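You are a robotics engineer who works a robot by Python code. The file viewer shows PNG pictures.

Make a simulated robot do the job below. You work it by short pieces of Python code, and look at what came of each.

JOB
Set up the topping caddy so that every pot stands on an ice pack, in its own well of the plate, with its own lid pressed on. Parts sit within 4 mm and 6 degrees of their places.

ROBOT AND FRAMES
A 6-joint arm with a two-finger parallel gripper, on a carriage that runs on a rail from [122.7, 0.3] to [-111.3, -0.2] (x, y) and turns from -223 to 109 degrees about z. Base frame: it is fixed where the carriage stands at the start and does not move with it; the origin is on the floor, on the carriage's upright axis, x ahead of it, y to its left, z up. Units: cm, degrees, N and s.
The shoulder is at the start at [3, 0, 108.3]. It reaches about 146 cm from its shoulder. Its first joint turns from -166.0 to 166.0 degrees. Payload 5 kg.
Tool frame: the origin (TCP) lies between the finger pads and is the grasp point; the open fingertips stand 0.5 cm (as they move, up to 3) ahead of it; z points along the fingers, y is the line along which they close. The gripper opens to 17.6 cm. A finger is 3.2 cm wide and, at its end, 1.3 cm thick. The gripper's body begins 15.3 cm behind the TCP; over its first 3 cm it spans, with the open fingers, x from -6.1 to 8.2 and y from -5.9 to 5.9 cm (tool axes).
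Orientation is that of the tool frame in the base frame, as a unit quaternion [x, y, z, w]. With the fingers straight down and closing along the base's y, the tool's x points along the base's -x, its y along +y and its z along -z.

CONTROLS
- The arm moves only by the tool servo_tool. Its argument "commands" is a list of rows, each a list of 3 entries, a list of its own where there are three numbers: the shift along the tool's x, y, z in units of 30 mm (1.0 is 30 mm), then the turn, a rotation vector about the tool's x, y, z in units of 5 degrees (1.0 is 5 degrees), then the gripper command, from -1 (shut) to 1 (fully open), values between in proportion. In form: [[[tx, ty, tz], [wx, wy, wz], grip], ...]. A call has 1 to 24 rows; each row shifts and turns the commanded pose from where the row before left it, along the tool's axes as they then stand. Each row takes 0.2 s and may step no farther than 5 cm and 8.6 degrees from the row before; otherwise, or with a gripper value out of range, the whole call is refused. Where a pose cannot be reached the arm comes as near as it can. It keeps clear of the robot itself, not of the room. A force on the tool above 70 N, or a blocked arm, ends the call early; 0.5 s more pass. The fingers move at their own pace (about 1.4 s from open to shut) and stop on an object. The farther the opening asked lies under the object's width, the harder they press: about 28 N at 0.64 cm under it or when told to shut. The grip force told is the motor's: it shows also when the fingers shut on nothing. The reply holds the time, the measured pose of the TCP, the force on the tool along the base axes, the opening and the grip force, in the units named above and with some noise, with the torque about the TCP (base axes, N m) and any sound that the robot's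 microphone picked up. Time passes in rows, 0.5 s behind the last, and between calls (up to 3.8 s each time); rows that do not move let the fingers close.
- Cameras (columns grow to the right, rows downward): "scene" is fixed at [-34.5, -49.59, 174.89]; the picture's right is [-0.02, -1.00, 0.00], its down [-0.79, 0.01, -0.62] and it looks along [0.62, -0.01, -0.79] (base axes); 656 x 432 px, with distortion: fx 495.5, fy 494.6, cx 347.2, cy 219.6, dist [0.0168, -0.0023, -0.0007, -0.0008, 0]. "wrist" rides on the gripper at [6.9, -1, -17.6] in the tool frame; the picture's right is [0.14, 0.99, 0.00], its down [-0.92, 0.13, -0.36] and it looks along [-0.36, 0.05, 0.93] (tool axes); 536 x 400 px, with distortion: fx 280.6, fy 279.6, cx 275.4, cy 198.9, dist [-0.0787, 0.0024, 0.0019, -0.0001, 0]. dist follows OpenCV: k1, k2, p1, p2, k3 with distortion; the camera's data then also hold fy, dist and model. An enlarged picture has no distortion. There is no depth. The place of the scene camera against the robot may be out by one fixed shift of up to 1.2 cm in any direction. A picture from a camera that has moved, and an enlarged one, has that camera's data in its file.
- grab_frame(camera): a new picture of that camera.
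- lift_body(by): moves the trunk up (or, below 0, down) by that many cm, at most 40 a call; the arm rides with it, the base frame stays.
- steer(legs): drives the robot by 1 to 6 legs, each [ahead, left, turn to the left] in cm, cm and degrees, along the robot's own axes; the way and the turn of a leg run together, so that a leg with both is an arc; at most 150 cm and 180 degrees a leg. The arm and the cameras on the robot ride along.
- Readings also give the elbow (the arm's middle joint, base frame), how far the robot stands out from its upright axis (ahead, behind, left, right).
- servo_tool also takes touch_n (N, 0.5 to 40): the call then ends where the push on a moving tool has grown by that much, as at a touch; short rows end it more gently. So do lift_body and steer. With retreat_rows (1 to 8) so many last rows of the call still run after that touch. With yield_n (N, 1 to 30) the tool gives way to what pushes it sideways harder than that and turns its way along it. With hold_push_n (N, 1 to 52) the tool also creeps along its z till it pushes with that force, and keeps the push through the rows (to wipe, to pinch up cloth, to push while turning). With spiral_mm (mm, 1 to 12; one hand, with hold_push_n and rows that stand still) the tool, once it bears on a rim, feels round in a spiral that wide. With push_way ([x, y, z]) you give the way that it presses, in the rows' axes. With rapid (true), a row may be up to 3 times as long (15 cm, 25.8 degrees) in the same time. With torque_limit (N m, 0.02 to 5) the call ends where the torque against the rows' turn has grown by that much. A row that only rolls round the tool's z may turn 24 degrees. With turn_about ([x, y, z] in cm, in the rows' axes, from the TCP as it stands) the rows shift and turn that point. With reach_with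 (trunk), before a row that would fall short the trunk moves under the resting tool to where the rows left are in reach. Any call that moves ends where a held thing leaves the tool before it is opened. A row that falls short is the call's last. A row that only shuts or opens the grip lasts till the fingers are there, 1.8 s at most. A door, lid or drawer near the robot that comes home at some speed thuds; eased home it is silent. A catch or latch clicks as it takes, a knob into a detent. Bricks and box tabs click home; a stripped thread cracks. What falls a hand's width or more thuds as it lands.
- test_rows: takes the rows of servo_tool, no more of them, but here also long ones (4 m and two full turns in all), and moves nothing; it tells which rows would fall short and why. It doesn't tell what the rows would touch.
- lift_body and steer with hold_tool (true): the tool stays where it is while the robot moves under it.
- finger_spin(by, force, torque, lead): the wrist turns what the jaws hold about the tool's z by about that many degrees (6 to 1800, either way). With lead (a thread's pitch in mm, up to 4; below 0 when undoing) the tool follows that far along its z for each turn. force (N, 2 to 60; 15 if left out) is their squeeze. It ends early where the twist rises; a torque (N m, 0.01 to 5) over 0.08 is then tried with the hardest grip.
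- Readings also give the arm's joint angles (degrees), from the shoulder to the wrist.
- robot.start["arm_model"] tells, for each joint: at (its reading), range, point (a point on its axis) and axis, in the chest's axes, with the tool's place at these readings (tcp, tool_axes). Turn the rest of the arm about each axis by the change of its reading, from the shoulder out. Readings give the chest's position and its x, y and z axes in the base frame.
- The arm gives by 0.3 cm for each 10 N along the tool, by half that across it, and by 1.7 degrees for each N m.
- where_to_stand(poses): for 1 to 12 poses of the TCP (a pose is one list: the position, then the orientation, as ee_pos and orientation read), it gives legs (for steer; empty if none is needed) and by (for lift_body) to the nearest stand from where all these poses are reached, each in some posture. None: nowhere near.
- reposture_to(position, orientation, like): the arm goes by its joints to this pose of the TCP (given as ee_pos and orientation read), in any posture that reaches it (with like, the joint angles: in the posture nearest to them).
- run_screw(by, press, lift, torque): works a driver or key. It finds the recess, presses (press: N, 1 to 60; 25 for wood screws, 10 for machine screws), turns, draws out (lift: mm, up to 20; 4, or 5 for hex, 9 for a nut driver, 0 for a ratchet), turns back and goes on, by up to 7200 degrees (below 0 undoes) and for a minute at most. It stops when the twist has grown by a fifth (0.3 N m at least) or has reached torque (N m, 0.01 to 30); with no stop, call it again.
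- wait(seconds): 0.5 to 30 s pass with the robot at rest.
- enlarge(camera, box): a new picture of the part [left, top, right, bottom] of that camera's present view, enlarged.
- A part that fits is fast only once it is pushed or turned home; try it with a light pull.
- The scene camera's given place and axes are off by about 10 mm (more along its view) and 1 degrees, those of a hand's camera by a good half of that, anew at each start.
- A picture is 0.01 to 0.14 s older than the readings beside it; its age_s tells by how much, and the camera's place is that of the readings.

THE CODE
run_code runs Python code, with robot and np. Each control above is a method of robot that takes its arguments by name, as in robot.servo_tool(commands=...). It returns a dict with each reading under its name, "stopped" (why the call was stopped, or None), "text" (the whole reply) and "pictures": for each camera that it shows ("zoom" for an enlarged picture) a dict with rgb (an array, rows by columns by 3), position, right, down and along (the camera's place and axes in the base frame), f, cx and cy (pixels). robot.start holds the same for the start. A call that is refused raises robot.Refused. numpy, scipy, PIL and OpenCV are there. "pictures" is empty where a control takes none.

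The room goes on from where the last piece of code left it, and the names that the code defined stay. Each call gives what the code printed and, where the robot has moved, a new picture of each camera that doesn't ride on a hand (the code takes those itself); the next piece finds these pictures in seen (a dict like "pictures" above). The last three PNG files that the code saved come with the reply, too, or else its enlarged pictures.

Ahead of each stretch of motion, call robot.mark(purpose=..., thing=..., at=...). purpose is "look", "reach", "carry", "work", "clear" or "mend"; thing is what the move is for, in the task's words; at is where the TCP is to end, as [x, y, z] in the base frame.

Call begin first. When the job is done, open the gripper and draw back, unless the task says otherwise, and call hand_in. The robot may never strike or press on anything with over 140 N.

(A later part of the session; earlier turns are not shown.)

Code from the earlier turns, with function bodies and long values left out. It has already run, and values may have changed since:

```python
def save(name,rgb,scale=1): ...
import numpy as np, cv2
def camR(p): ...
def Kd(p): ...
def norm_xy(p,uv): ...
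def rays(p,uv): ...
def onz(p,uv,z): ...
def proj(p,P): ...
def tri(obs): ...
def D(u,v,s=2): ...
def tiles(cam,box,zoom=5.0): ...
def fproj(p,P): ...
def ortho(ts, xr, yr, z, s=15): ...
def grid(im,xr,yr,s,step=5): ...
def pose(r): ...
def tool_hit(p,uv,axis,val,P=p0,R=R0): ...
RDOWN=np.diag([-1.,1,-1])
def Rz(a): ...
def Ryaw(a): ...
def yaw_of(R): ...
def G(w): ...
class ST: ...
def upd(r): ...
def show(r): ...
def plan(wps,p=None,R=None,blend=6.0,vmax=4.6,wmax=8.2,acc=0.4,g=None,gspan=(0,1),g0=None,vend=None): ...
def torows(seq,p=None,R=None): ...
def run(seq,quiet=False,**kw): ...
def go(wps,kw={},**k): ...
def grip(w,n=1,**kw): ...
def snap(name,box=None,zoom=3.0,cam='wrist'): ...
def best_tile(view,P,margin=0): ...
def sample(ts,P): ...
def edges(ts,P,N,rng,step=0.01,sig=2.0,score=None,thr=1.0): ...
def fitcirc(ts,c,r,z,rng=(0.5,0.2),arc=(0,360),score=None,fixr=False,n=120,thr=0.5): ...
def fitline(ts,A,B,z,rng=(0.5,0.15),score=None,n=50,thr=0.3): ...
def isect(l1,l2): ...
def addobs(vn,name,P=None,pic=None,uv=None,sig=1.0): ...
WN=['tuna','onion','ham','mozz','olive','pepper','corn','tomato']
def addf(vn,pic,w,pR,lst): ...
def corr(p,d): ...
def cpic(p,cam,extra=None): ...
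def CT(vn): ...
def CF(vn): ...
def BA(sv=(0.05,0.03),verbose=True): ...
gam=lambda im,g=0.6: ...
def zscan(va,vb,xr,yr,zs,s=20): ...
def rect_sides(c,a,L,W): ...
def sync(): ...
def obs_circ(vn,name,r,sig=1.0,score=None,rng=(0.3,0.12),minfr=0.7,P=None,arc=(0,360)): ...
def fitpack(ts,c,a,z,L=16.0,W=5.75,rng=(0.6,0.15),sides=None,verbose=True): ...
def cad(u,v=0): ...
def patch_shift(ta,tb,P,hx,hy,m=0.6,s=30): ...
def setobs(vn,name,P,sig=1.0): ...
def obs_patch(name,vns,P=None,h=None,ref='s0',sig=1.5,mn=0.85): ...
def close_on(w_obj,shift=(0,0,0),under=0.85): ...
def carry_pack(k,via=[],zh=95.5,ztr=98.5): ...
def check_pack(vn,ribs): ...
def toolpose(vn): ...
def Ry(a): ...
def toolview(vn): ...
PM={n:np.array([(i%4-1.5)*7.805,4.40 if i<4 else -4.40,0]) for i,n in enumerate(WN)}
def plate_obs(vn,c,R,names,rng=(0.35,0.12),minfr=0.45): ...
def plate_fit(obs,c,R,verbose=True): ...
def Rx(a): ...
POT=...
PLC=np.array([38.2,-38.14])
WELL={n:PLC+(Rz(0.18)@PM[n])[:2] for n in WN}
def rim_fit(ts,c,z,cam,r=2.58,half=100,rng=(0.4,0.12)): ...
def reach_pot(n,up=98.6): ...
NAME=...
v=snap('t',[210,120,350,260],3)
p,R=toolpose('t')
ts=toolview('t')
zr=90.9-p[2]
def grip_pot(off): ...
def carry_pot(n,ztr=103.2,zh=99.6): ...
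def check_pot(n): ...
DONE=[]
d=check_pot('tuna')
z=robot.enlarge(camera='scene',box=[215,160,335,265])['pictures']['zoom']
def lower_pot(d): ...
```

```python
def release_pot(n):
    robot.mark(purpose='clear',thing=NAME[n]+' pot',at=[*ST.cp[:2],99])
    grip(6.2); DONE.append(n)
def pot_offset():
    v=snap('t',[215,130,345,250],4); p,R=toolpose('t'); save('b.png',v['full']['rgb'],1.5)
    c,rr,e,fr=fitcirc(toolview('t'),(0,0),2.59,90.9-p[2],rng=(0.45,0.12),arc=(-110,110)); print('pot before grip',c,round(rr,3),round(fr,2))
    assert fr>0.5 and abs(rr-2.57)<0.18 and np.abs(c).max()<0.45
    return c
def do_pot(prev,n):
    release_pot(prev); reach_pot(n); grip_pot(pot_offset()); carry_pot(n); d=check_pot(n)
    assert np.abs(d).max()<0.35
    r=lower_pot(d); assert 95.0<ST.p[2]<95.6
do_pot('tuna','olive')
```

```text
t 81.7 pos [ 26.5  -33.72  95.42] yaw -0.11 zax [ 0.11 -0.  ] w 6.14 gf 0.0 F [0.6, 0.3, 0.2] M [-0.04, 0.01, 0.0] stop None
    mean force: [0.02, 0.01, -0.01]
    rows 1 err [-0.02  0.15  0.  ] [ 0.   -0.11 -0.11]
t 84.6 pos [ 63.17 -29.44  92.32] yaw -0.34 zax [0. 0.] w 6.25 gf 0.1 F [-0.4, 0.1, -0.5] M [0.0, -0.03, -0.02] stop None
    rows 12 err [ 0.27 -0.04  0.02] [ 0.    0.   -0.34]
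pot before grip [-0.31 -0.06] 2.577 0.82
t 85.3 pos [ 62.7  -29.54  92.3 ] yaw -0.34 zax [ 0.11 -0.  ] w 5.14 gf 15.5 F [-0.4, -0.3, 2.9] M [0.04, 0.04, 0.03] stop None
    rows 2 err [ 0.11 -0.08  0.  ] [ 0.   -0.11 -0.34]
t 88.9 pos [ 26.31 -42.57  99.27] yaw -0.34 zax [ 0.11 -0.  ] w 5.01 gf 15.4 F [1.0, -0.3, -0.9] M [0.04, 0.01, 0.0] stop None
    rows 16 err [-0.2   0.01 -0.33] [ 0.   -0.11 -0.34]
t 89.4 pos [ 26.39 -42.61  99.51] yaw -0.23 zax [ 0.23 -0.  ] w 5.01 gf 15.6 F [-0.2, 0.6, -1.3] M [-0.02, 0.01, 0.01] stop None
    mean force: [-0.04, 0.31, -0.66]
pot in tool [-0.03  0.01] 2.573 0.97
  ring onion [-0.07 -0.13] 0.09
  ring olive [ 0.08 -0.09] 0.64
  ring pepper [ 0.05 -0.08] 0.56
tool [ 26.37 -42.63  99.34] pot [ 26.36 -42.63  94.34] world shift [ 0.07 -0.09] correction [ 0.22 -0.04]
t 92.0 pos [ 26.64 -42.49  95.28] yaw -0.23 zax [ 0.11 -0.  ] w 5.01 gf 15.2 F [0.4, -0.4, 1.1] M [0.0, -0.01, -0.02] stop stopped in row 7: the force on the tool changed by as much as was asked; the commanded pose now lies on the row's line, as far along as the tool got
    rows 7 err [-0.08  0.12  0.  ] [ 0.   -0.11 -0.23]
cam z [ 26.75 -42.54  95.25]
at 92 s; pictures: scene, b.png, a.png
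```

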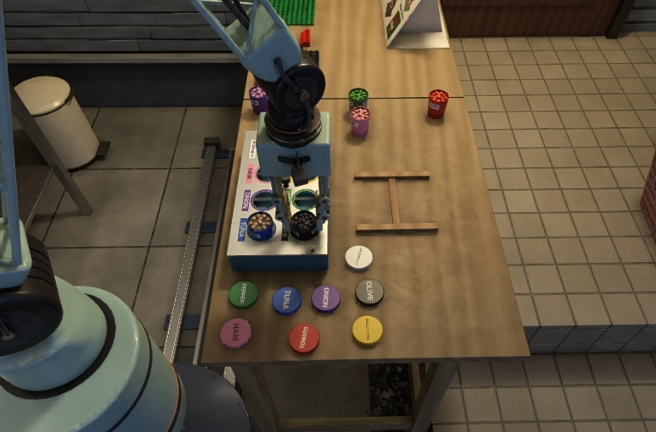

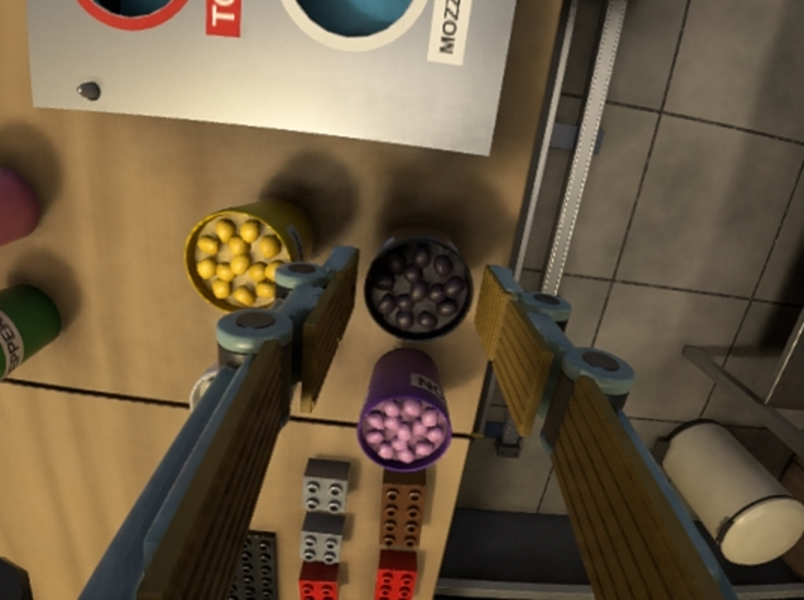

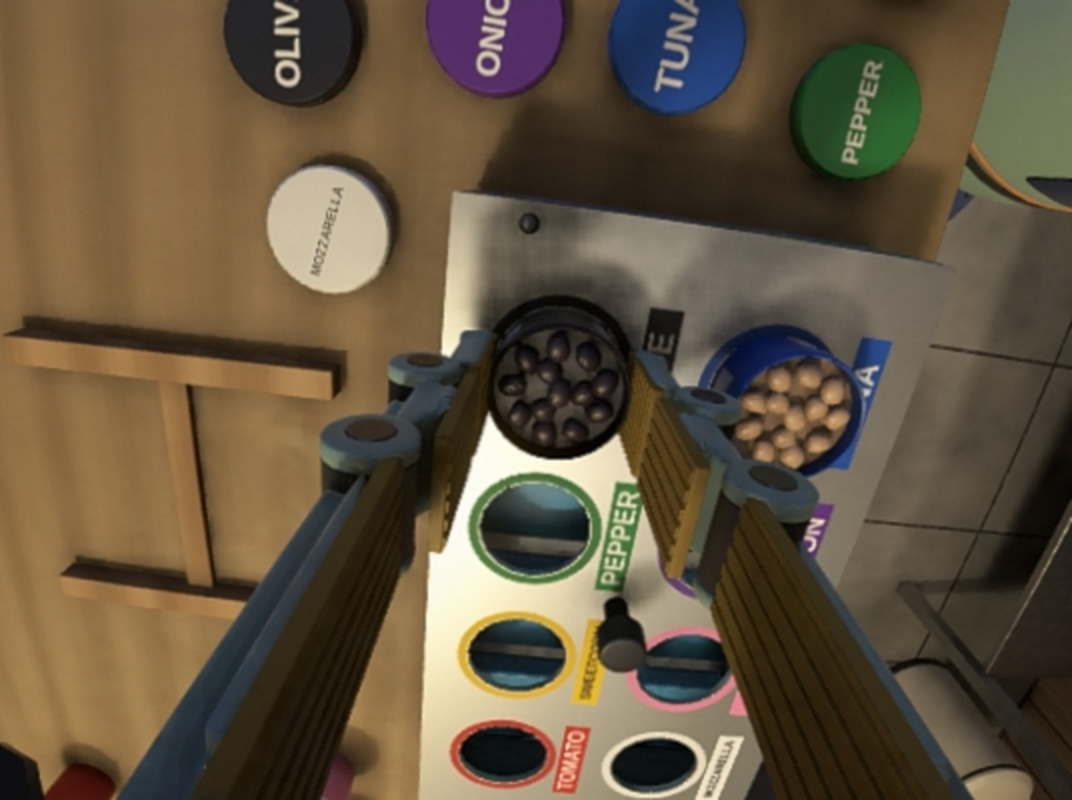

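```python
do_pot('olive','pepper')
```

```text
t 92.5 pos [ 26.64 -42.48  95.27] yaw -0.23 zax [0.11 0.11] w 6.18 gf 0.1 F [0.0, -0.1, -0.4] M [0.0, -0.01, -0.05] stop None
    mean force: [0.15, 0.09, 0.28]
    rows 1 err [-0.08  0.13 -0.01] [ 0.11 -0.11 -0.23]
t 95.7 pos [ 70.01 -55.15  92.18] yaw 0.11 zax [-0.23  0.23] w 6.25 gf 0.0 F [0.1, -0.4, -0.3] M [0.02, 0.03, -0.03] stop None
    rows 14 err [ 0.06 -0.12 -0.12] [0.23 0.23 0.11]
pot before grip [-0.08 -0.  ] 2.576 0.93
t 96.6 pos [ 70.   -55.15  92.22] yaw 0.11 zax [-0.11  0.11] w 5.13 gf 16.0 F [-0.6, 0.3, -0.4] M [0.0, -0.03, 0.0] stop None
    mean force: [0.29, -0.02, 0.2]
    rows 1 err [ 0.05 -0.12 -0.08] [0.11 0.11 0.11]
t 100.3 pos [ 34.2  -42.63  99.75] yaw 0.11 zax [-0.11  0.11] w 5.13 gf 16.1 F [0.0, 0.4, 0.1] M [-0.03, 0.02, -0.02] stop None
    rows 16 err [-0.11 -0.08  0.15] [0.11 0.11 0.11]
t 100.8 pos [ 34.21 -42.65  99.71] yaw 0.11 zax [-0.11  0.11] w 5.13 gf 16.1 F [0.3, 0.2, -0.8] M [-0.01, 0.02, 0.03] stop None
    mean force: [0.1, 0.27, -0.96]
pot in tool [0.   0.01] 2.593 0.91
  ring onion [ 0.09 -0.05] 0.62
  ring ham [-0.13 -0.08] 0.15
  ring pepper [ 0.1  -0.02] 0.67
  ring corn [ 0.09 -0.01] 0.55
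tool [ 34.15 -42.53  99.6 ] pot [ 34.15 -42.51  94.6 ] world shift [ 0.1  -0.03] correction [ 0.26 -0.08]
t 103.4 pos [ 34.46 -42.69  95.22] yaw 0.11 zax [0.11 0.11] w 5.13 gf 15.7 F [-0.4, 0.2, 0.3] M [-0.05, 0.02, -0.04] stop stopped in row 7: the force on the tool changed by as much as was asked; the commanded pose now lies on the row's line, as far along as the tool got
    rows 7 err [-0.11 -0.06  0.  ] [ 0.11 -0.11  0.11]
cam z [ 34.58 -42.69  95.15]
at 103 s; pictures: scene, b.png, a.png
```

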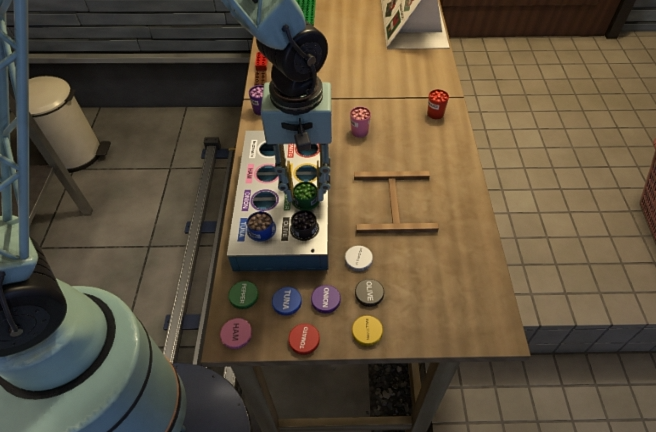

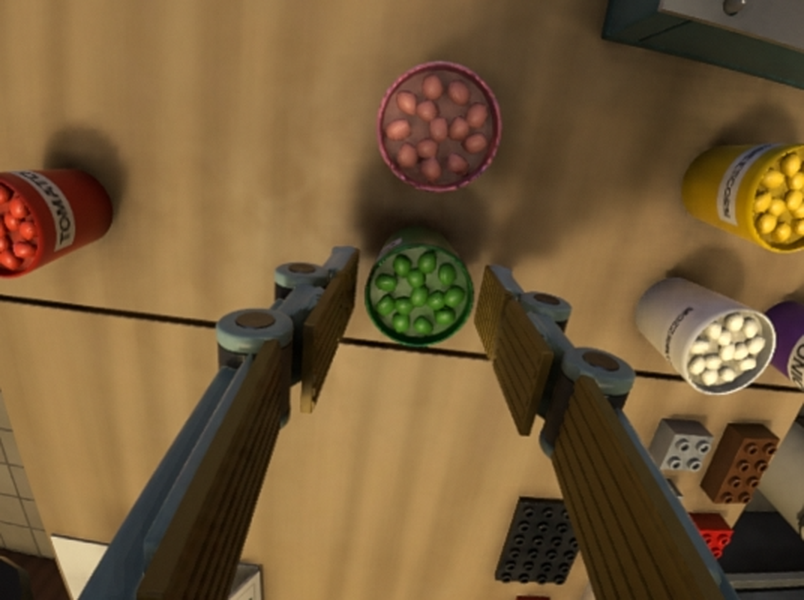

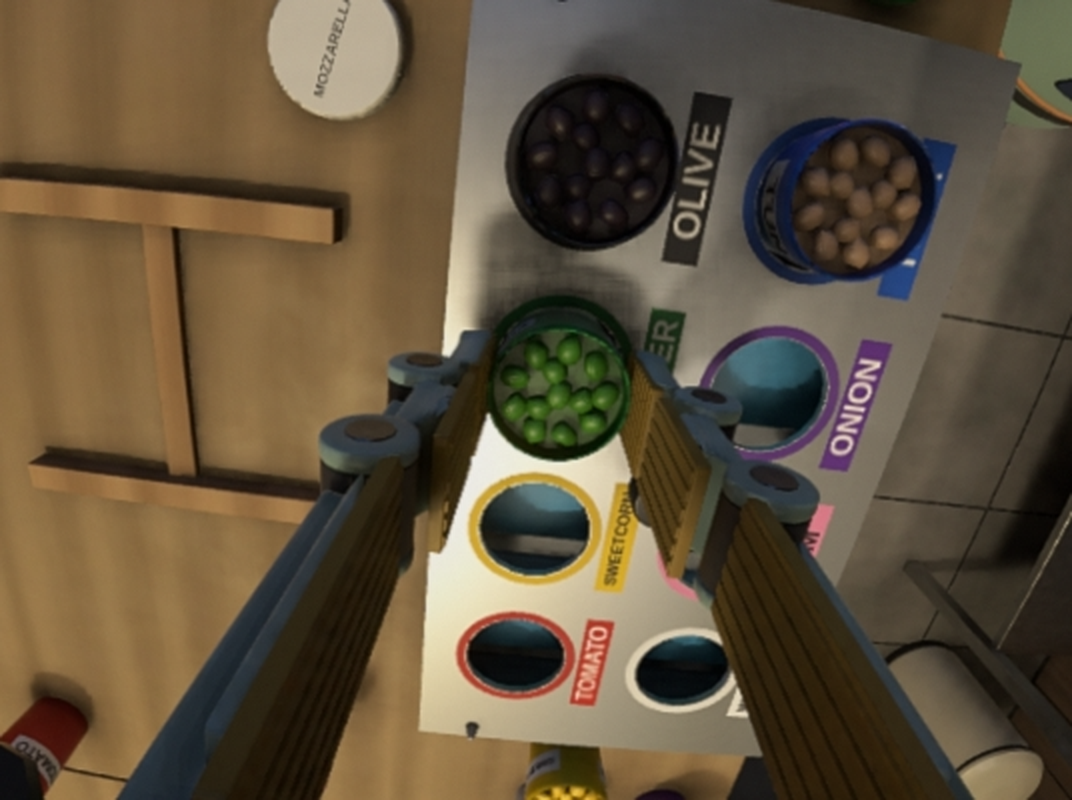

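```python
def do_pot(prev,n):
    release_pot(prev); reach_pot(n); grip_pot(pot_offset()); carry_pot(n); d=check_pot(n)
    assert np.abs(d).max()<0.4
    r=lower_pot(d*0.65); assert 95.0<ST.p[2]<95.6
do_pot('pepper','onion')
```

```text
t 104.0 pos [ 34.45 -42.68  95.22] yaw 0.11 zax [0.11 0.11] w 6.21 gf 0.1 F [0.0, -0.1, 0.2] M [-0.03, -0.05, 0.04] stop None
    mean force: [0.06, -0.12, 0.12]
    rows 1 err [-0.12 -0.05  0.  ] [ 0.11 -0.11  0.11]
t 106.9 pos [ 71.06 -28.97  92.36] yaw 0.11 zax [-0.11  0.23] w 6.21 gf 0.0 F [0.0, -0.4, -0.8] M [0.02, 0.02, -0.04] stop None
    rows 13 err [-0.01  0.09  0.06] [0.23 0.11 0.11]
pot before grip [ 0.1 -0.2] 2.574 0.98
t 107.8 pos [ 71.11 -29.4   92.39] yaw 0.11 zax [-0.    0.23] w 5.08 gf 15.8 F [0.3, 0.6, -0.2] M [-0.02, -0.03, 0.01] stop None
    rows 2 err [-0.06 -0.14  0.09] [0.23 0.   0.11]
t 111.3 pos [ 34.18 -33.76  99.41] yaw 0.00 zax [-0.11  0.  ] w 5.08 gf 15.9 F [0.4, 0.1, -1.0] M [0.0, -0.05, 0.0] stop None
    rows 15 err [-0.1  -0.01 -0.19] [0.   0.11 0.  ]
t 111.8 pos [ 34.18 -33.77  99.42] yaw 0.00 zax [-0.11  0.  ] w 5.08 gf 16.3 F [-0.6, 0.1, -1.4] M [0.03, 0.03, 0.03] stop None
    mean force: [-0.05, -0.08, -0.99]
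pot in tool [0.05 0.  ] 2.561 0.97
  ring onion [0.13 0.03] 0.6
  ring ham [0.11 0.03] 0.55
  ring corn [0.08 0.1 ] 0.16
tool [ 34.23 -33.69  99.38] pot [ 34.28 -33.69  94.38] world shift [0.12 0.03] correction [ 0.12 -0.04]
t 114.4 pos [ 34.33 -33.81  95.38] yaw 0.00 zax [0. 0.] w 5.08 gf 16.0 F [0.0, -0.4, 0.1] M [-0.04, -0.04, -0.04] stop stopped in row 7: the force on the tool changed by as much as was asked; the commanded pose now lies on the row's line, as far along as the tool got
    rows 7 err [-0.03 -0.03  0.  ] [0. 0. 0.]
cam z [ 34.26 -33.85  95.35]
at 114 s; pictures: scene, b.png, a.png
```

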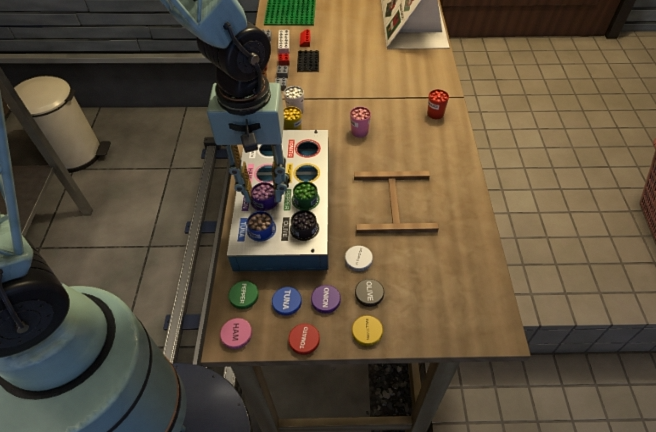

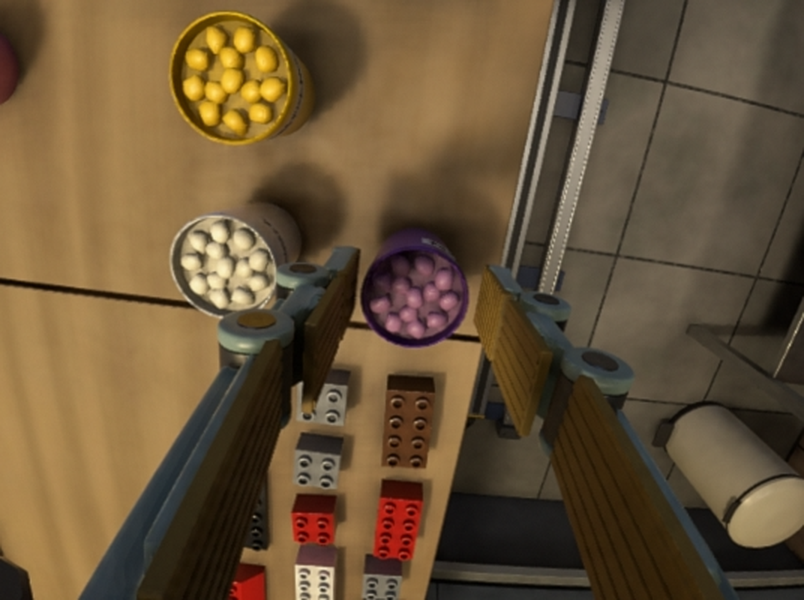

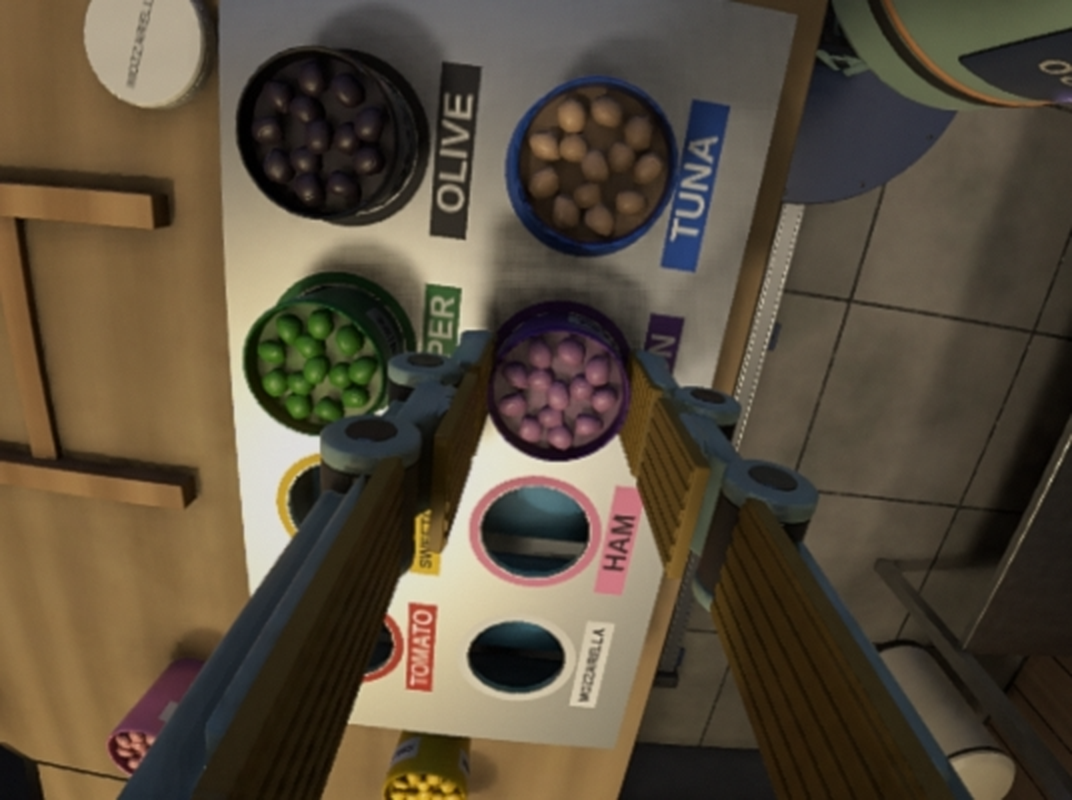

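```python
do_pot('onion','ham')
```

```text
t 115.2 pos [ 34.32 -33.81  95.37] yaw 0.00 zax [0. 0.] w 6.16 gf 0.1 F [-0.3, 0.1, -0.7] M [0.0, 0.01, 0.0] stop None
    mean force: [-0.12, -0.11, 0.31]
    rows 1 err [-0.04 -0.03 -0.01] [0. 0. 0.]
t 118.2 pos [ 62.26 -55.35  92.49] yaw 0.00 zax [-0.23  0.11] w 6.3 gf 0.0 F [0.1, -0.4, 0.3] M [0.04, 0.01, -0.01] stop None
    rows 12 err [-0.11 -0.13  0.19] [0.11 0.23 0.  ]
pot before grip [0.04 0.06] 2.516 0.88
t 118.9 pos [ 62.26 -55.35  92.49] yaw 0.00 zax [-0.23  0.  ] w 5.13 gf 15.6 F [-0.7, 1.0, -0.4] M [-0.03, 0.02, -0.01] stop None
    mean force: [-0.28, -0.12, -0.43]
    rows 1 err [-0.11 -0.13  0.19] [0.   0.23 0.  ]
t 122.1 pos [ 41.92 -33.58  99.63] yaw 0.00 zax [-0.34  0.11] w 5.07 gf 15.5 F [-0.3, -0.4, -0.4] M [-0.03, 0.02, 0.01] stop None
    rows 14 err [-0.17  0.15  0.03] [0.11 0.34 0.  ]
t 122.6 pos [ 41.87 -33.7   99.74] yaw 0.00 zax [-0.23  0.11] w 5.07 gf 14.8 F [0.2, 1.3, -0.3] M [0.0, -0.01, -0.02] stop None
    mean force: [-0.08, -0.08, -0.43]
pot in tool [0.08 0.  ] 2.521 0.95
  ring ham [ 0.15 -0.08] 0.53
  ring mozz [-0.03  0.06] 0.13
  ring corn [ 0.16 -0.06] 0.62
  ring tomato [ 0.07 -0.01] 0.14
tool [ 41.92 -33.66  99.68] pot [ 41.99 -33.66  94.68] world shift [ 0.16 -0.07] correction [ 0.26 -0.13]
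t 125.2 pos [ 42.08 -33.78  95.44] yaw 0.00 zax [-0.23  0.11] w 5.07 gf 15.2 F [0.3, -0.6, 0.9] M [0.02, -0.01, 0.02] stop stopped in row 7: the force on the tool changed by as much as was asked; the commanded pose now lies on the row's line, as far along as the tool got
    rows 7 err [-0.18  0.03  0.  ] [0.11 0.23 0.  ]
cam z [ 42.26 -33.83  95.44]
at 125 s; pictures: scene, b.png, a.png
```

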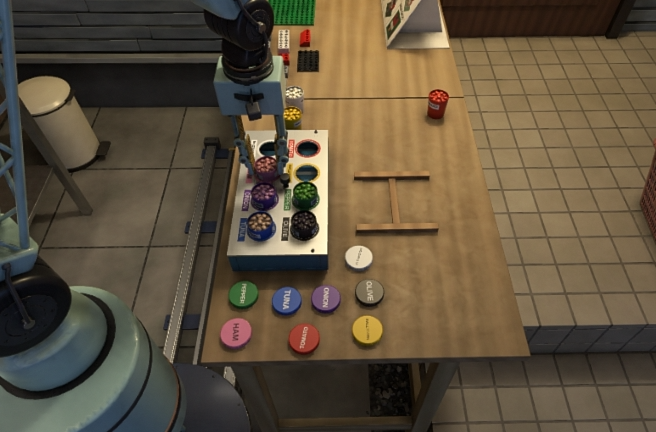

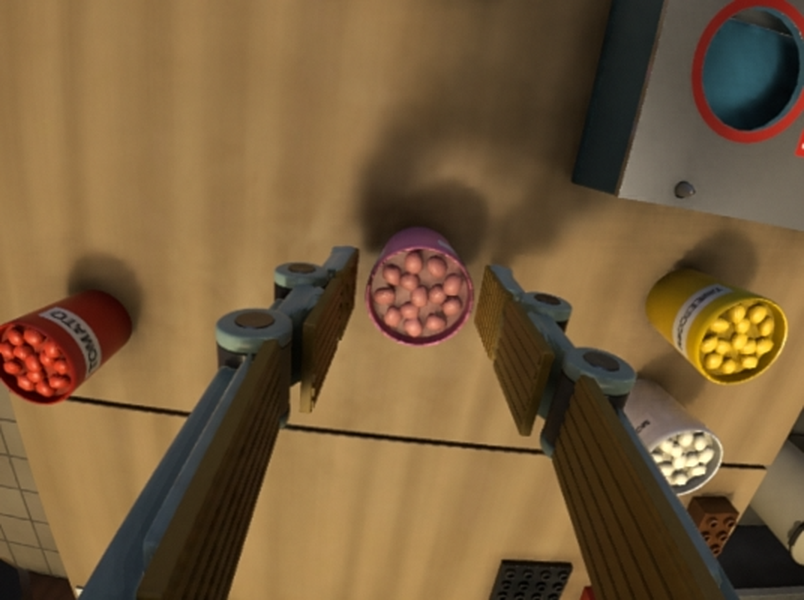

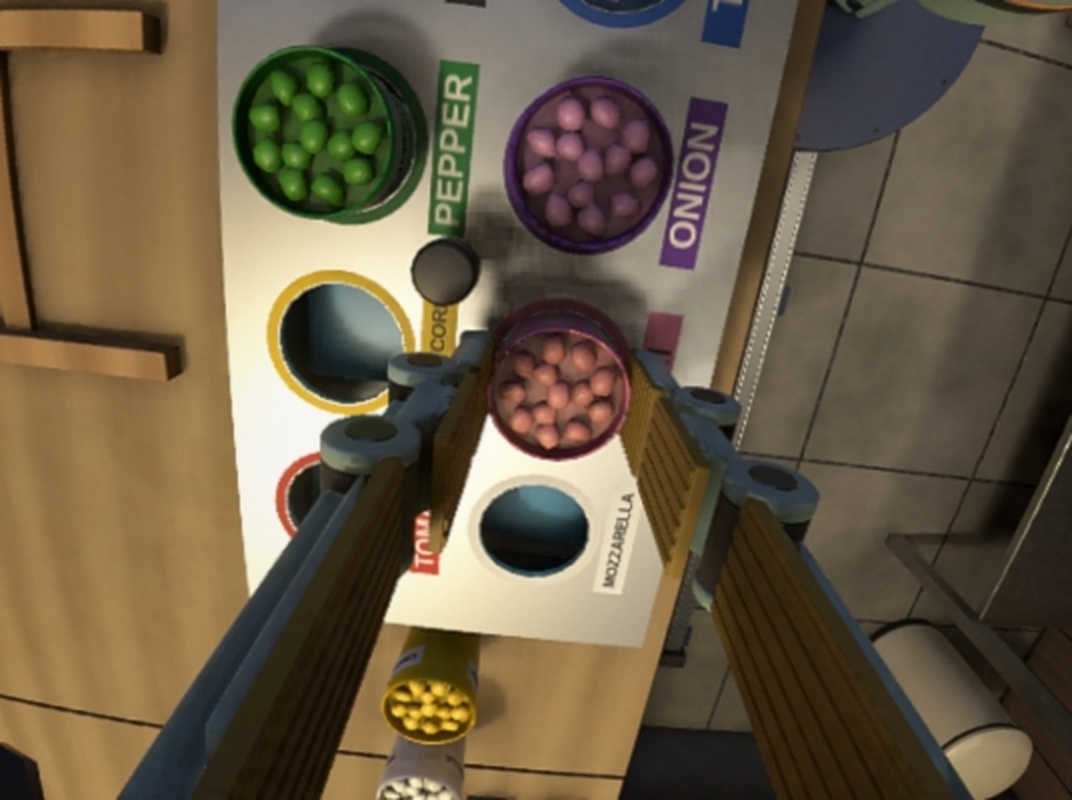

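```python
do_pot('ham','corn')
```

```text
t 125.8 pos [ 42.08 -33.81  95.44] yaw 0.00 zax [-0.23  0.11] w 6.15 gf 0.0 F [-0.6, 0.6, 0.8] M [-0.03, -0.02, -0.02] stop None
    mean force: [0.04, -0.04, 0.32]
    rows 1 err [-0.18  0.    0.  ] [0.11 0.23 0.  ]
t 128.2 pos [ 62.57 -37.94  92.18] yaw -0.23 zax [-0.11 -0.11] w 6.24 gf 0.1 F [-0.9, 0.2, 0.4] M [-0.06, -0.06, -0.01] stop None
    rows 9 err [ 0.01  0.01 -0.12] [-0.11  0.11 -0.23]
pot before grip [-0.04 -0.13] 2.542 0.8
t 129.0 pos [ 62.53 -38.21  92.17] yaw -0.23 zax [0. 0.] w 5.08 gf 16.1 F [0.1, 0.3, -0.2] M [0.01, 0.04, 0.01] stop None
    rows 2 err [ 0.01 -0.13 -0.13] [ 0.    0.   -0.23]
t 131.7 pos [ 42.   -42.6   99.62] yaw -0.11 zax [-0.11  0.  ] w 5.08 gf 16.0 F [0.1, -0.2, -0.7] M [-0.01, 0.0, 0.0] stop None
    rows 11 err [-0.12 -0.07  0.02] [ 0.    0.11 -0.11]
t 132.2 pos [ 42.01 -42.62  99.65] yaw -0.23 zax [-0.11  0.  ] w 5.08 gf 16.7 F [-0.1, -0.4, -0.4] M [-0.01, 0.01, 0.04] stop None
    mean force: [0.21, -0.05, -0.56]
pot in tool [0.   0.01] 2.546 0.63
  ring mozz [0.19 0.03] 0.14
  ring corn [0.25 0.05] 0.59
  ring tomato [0.26 0.06] 0.53
tool [ 42.15 -42.53  99.72] pot [ 42.14 -42.51  94.72] world shift [0.25 0.06] correction [0.23 0.04]
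t 134.8 pos [ 42.1  -42.47  95.19] yaw -0.23 zax [-0.11  0.  ] w 5.08 gf 16.0 F [-0.3, 0.2, 0.2] M [0.01, -0.01, 0.03] stop stopped in row 7: the force on the tool changed by as much as was asked; the commanded pose now lies on the row's line, as far along as the tool got
    rows 7 err [-0.17  0.03  0.  ] [ 0.    0.11 -0.23]
cam z [ 42.06 -42.51  95.27]
at 135 s; pictures: scene, b.png, a.png
```

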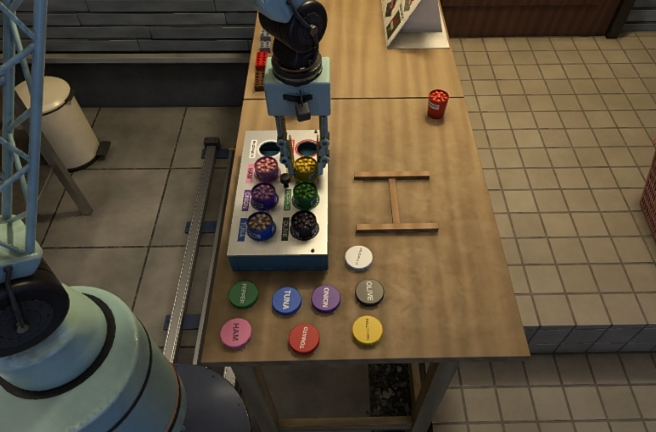

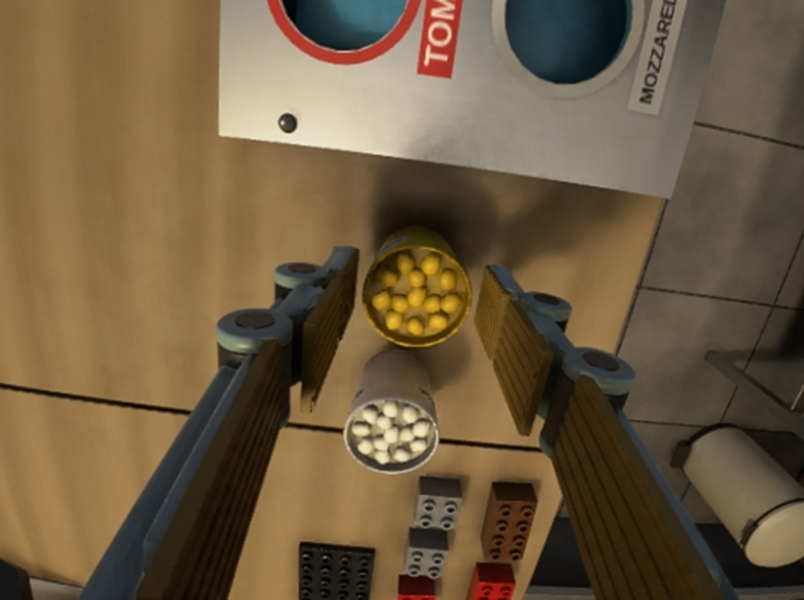

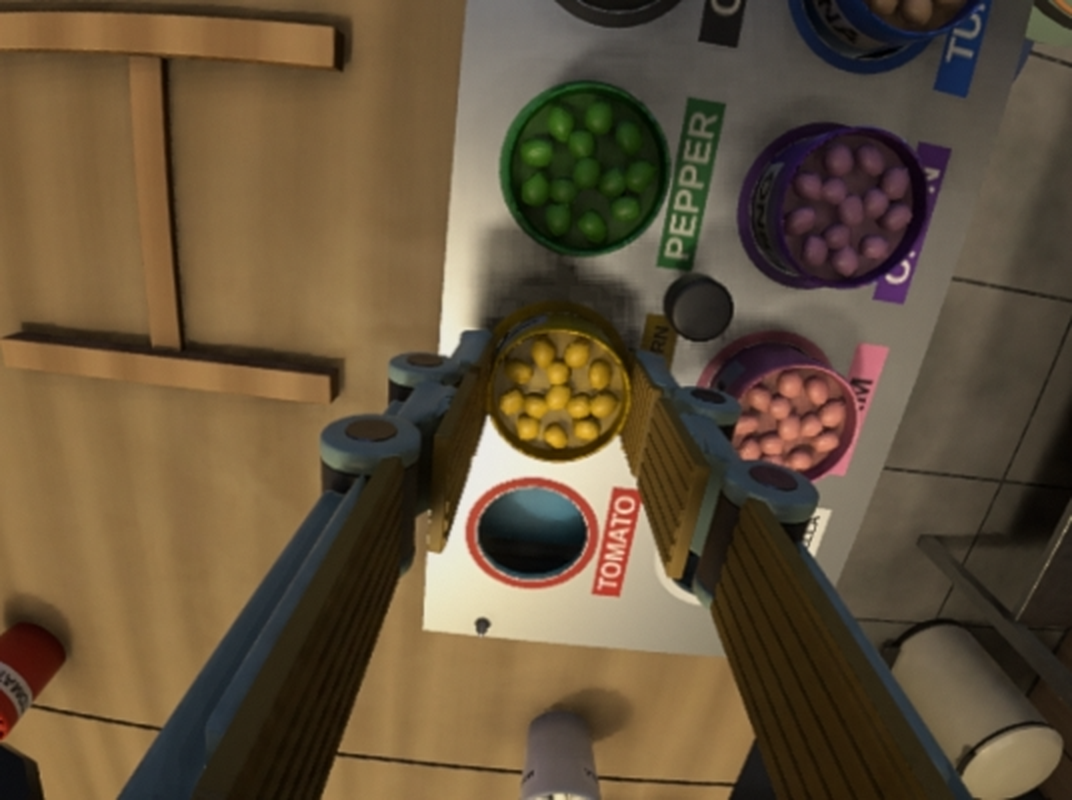

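```python
do_pot('corn','mozz')
```

```text
t 135.7 pos [ 42.1  -42.47  95.19] yaw -0.23 zax [-0.11  0.  ] w 6.14 gf 0.0 F [0.6, 0.6, 0.3] M [-0.03, -0.03, 0.01] stop None
    mean force: [0.06, -0.26, 0.35]
    rows 1 err [-0.17  0.03  0.  ] [ 0.    0.11 -0.23]
t 138.3 pos [ 70.76 -38.29  92.36] yaw -0.34 zax [-0.23 -0.23] w 6.25 gf 0.0 F [0.3, 0.3, 0.9] M [-0.07, 0.02, 0.01] stop None
    rows 11 err [-0.04 -0.17  0.06] [-0.23  0.23 -0.34]
pot before grip [-0.05 -0.14] 2.574 0.69
t 139.1 pos [ 70.63 -38.31  92.28] yaw -0.34 zax [-0.12 -0.23] w 5.1 gf 16.0 F [-0.1, -0.5, -0.9] M [-0.02, 0.0, 0.01] stop None
    rows 2 err [-0.12 -0.05 -0.02] [-0.23  0.11 -0.34]
t 141.8 pos [ 49.86 -33.73  99.68] yaw -0.23 zax [-0.11  0.  ] w 5.1 gf 15.5 F [1.0, -0.6, -0.4] M [-0.02, 0.0, -0.01] stop None
    rows 11 err [-0.03 -0.03  0.08] [ 0.    0.11 -0.23]
t 142.3 pos [ 49.88 -33.75  99.7 ] yaw -0.23 zax [0. 0.] w 5.1 gf 15.8 F [0.8, 0.0, -0.6] M [-0.01, -0.02, 0.01] stop None
    mean force: [-0.05, -0.09, -0.75]
pot in tool [0.03 0.  ] 2.532 0.82
  ring mozz [0.16 0.06] 0.27
  ring tomato [ 0.23 -0.09] 0.62
tool [ 50.04 -33.81  99.6 ] pot [ 50.07 -33.8   94.6 ] world shift [ 0.23 -0.09] correction [0.06 0.01]
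t 144.9 pos [ 50.06 -33.79  95.38] yaw -0.23 zax [0. 0.] w 5.1 gf 15.9 F [-0.2, 0.8, 1.3] M [0.03, 0.03, 0.01] stop stopped in row 7: the force on the tool changed by as much as was asked; the commanded pose now lies on the row's line, as far along as the tool got
    rows 7 err [ 0.13 -0.09  0.  ] [ 0.    0.   -0.23]
cam z [ 49.97 -33.85  95.35]
at 145 s; pictures: scene, b.png, a.png
```

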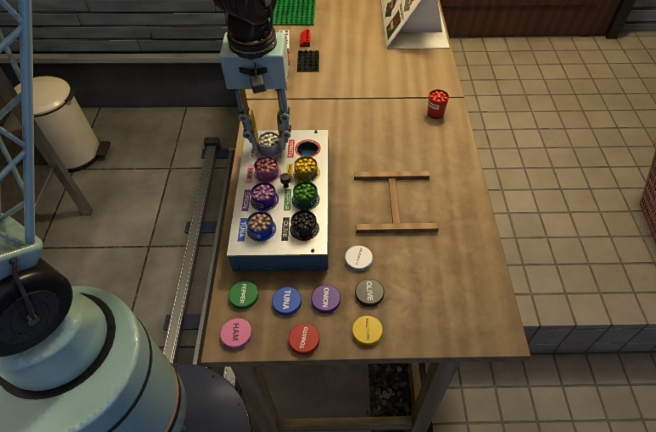

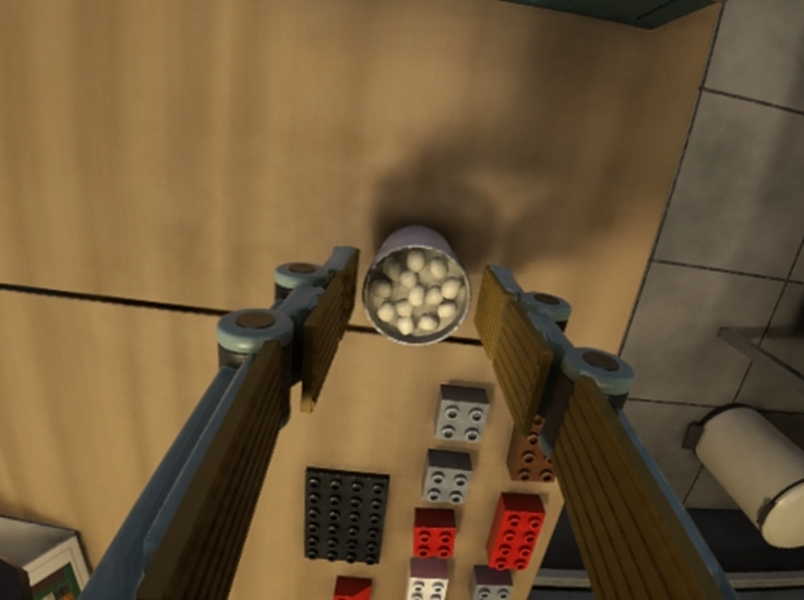

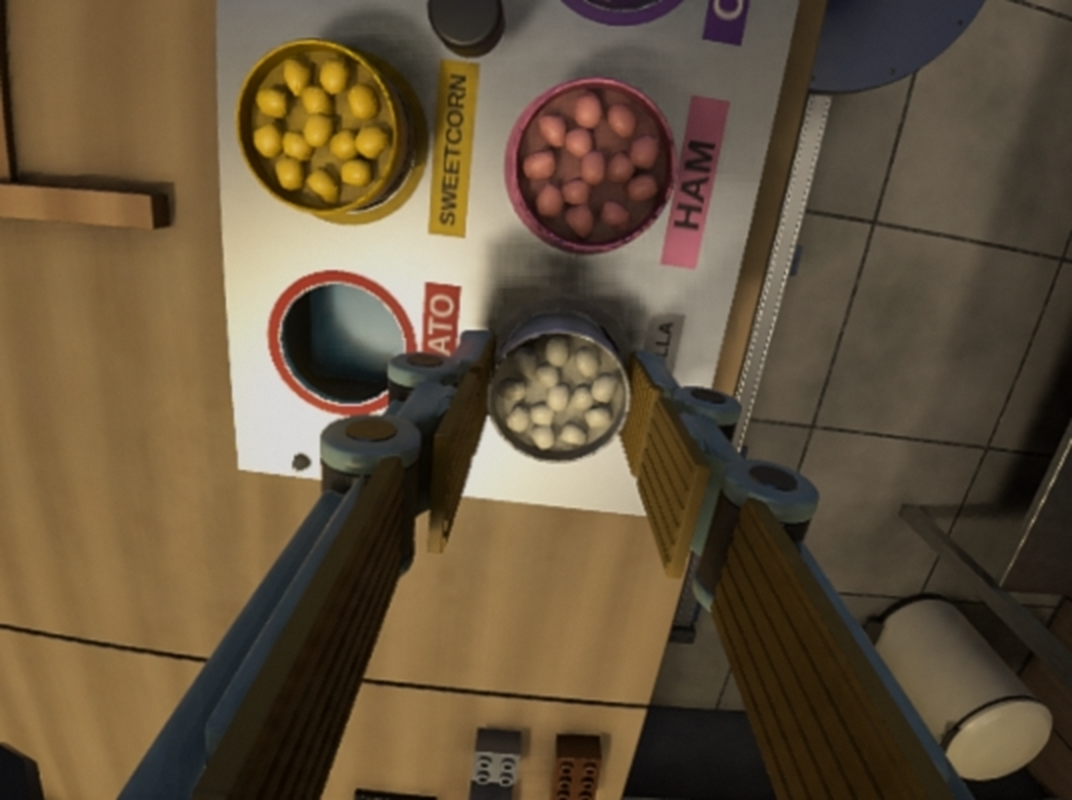

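```python
f=CF('w9'); c,rr,e,fr=rim_fit([f],POT['tomato'],90.9,f['position']); print(c,rr,fr)
POT['tomato']=tuple((np.array(POT['tomato'])+c)/2) if fr>0.5 else (69.0,-75.9)
do_pot('mozz','tomato')
```

```text
[ 68.9  -75.87] 2.6272011544987066 0.6416666666666667
t 145.7 pos [ 50.05 -33.78  95.38] yaw -0.23 zax [0. 0.] w 6.16 gf 0.1 F [0.3, 0.8, 0.4] M [0.01, 0.0, 0.03] stop None
    mean force: [0.01, 0.01, 0.37]
    rows 1 err [ 0.12 -0.08  0.  ] [ 0.    0.   -0.23]
t 149.1 pos [ 68.8  -76.26  92.37] yaw -0.23 zax [-0.11  0.11] w 6.25 gf 0.1 F [0.0, -0.1, -0.9] M [-0.04, -0.03, 0.0] stop None
    rows 15 err [-0.15 -0.43  0.07] [ 0.11  0.11 -0.23]
pot before grip [0.11 0.15] 2.594 1.0
t 149.9 pos [ 68.99 -75.9   92.29] yaw -0.23 zax [-0.   -0.11] w 5.09 gf 16.0 F [0.9, 0.1, 0.0] M [-0.03, 0.0, -0.03] stop None
    rows 2 err [-0.07 -0.22 -0.01] [-0.11  0.   -0.23]
t 153.7 pos [ 50.   -42.83  99.49] yaw -0.23 zax [-0.   -0.11] w 5.09 gf 16.0 F [-0.3, -1.1, -0.6] M [0.05, -0.04, 0.02] stop None
    rows 16 err [ 0.08 -0.33 -0.11] [-0.11  0.   -0.23]
t 154.2 pos [ 50.04 -42.81  99.51] yaw -0.23 zax [-0.   -0.11] w 5.09 gf 16.3 F [1.2, -0.1, -0.8] M [-0.01, 0.02, 0.0] stop None
    mean force: [-0.04, 0.29, -0.68]
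pot in tool [ 0.05 -0.01] 2.545 0.94
  ring tomato [ 0.05 -0.09] 0.65
tool [ 49.91 -42.68  99.49] pot [ 49.95 -42.7   94.49] world shift [ 0.05 -0.09] correction [0.02 0.11]
t 156.8 pos [ 49.94 -42.57  95.32] yaw -0.23 zax [-0.   -0.11] w 5.09 gf 16.5 F [0.0, -0.1, 0.6] M [0.01, 0.02, 0.0] stop stopped in row 7: the force on the tool changed by as much as was asked; the commanded pose now lies on the row's line, as far along as the tool got
    rows 7 err [ 0.01 -0.14  0.  ] [-0.11  0.   -0.23]
cam z [ 49.85 -42.69  95.32]
at 157 s; pictures: scene, b.png, a.png
```

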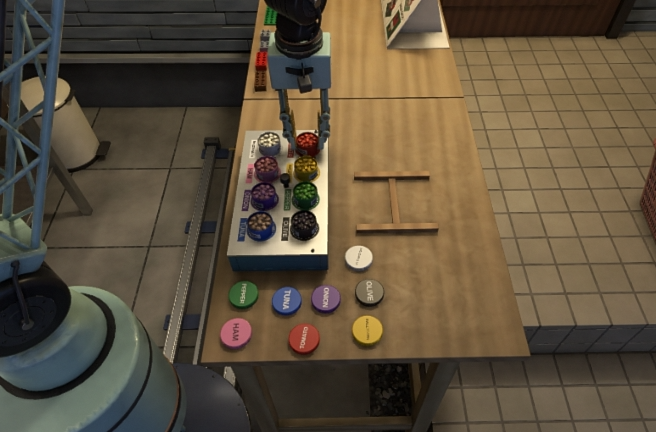

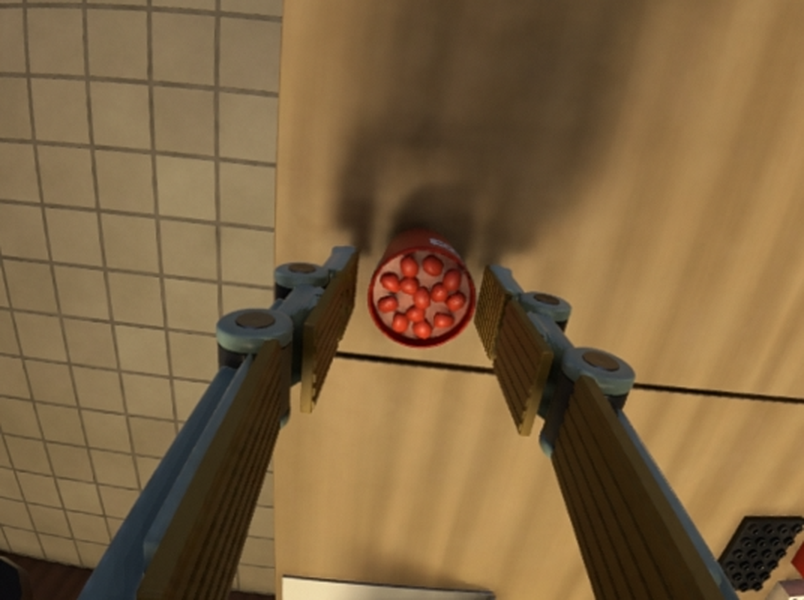

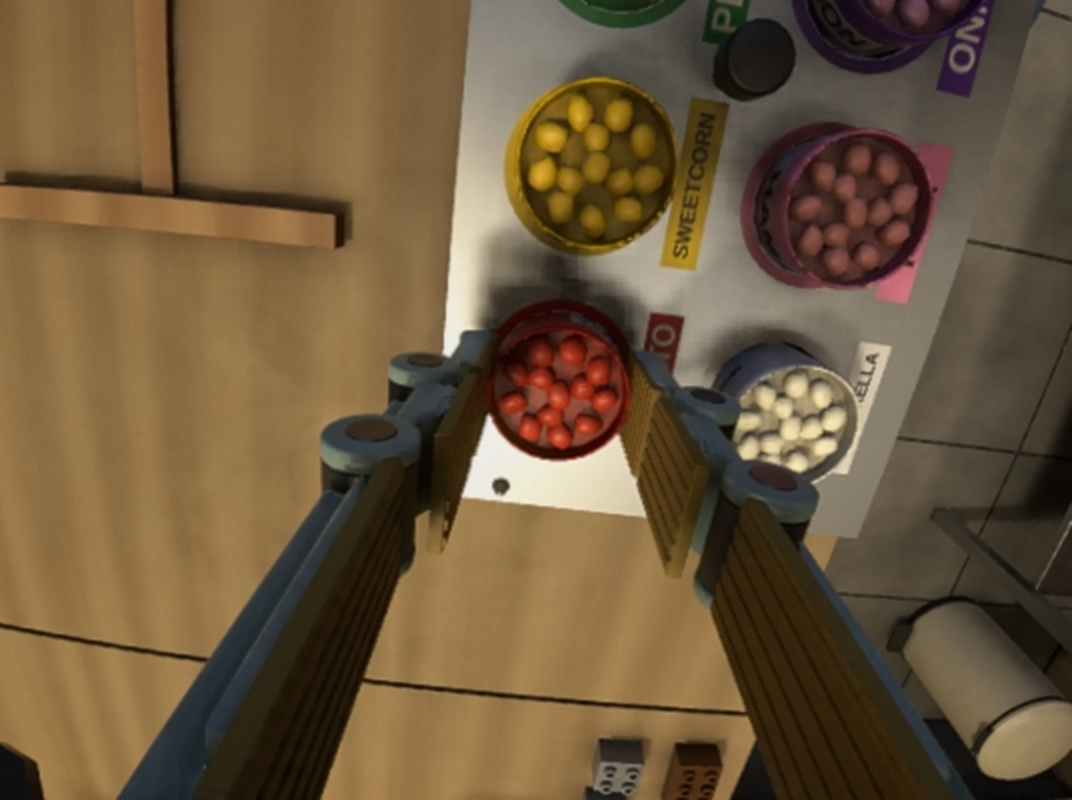

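```python
release_pot('tomato')
r=go([((*ST.cp[:2],100),0)],g=G(6.9),gspan=(0.6,1),vmax=3,acc=0.5)
before=(ST.p.copy(),ST.R.copy(),r['robot x, y, heading'])
robot.mark(purpose='reach',thing='mozzarella lid',at=[22.2,-53.9,88.2])
r=upd(robot.steer(legs=[[-29,0,0]])); print(r['text'])
r=upd(robot.wait(seconds=0.5)); show(r)
v=snap('w15',[100,0,536,400],2.5); save('a.png',v['full']['rgb'],2); print(toolpose('w15')[0])
v=snap('s6',[215,118,400,365],5,cam='scene')
```

```text
t 157.6 pos [ 49.93 -42.57  95.32] yaw -0.23 zax [-0.   -0.11] w 6.22 gf 0.1 F [-0.8, -0.8, -0.2] M [-0.02, -0.03, -0.02] stop None
    mean force: [0.03, 0.38, 0.23]
    rows 1 err [-0.   -0.14  0.  ] [-0.11  0.   -0.23]
t 158.7 pos [ 49.98 -42.66 100.05] yaw -0.23 zax [-0.   -0.23] w 6.85 gf 0.1 F [-0.3, 0.2, -0.3] M [0.09, 0.05, -0.01] stop None
    rows 3 err [ 0.05 -0.23  0.05] [-0.23  0.   -0.23]
t: 160.8
ee_pos: [21.45, -42.6, 100.05]
orientation: [0.001, 1.0, -0.001, 0.0]
wrist_force: [0.4, 0.4, -0.1]
moment: [0.0, -0.01, -0.01]
grip_width: 6.85
grip_force: 0.0
joint angles: [42.2, 23.0, 0.0, 116.9, 0.0, 40.0, -42.0]
elbow: [-3.5, -19.68, 166.39]
trunk travel left (down, up): [-5.0, 30.0]
robot x, y, heading: [-28.8, 0.28, -0.1]
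stands out: [174.4, 105.6, 32.2, 49.7]
chest position: [-28.71, -0.1, 108.38]
chest axes: [[1.0, 0.0021, 0.0], [-0.0021, 1.0, 0.0], [0.0, 0.0, 1.0]]
t 161.3 pos [ 21.4  -42.6  100.05] yaw -0.11 zax [-0.11 -0.11] w 6.85 gf 0.0 F [0.4, 0.6, -0.2] M [0.0, -0.03, -0.01] stop None
    mean force: [-0.02, -0.19, -0.1]
[ 21.36 -42.59 100.04]
at 161 s; pictures: scene, a.png
```

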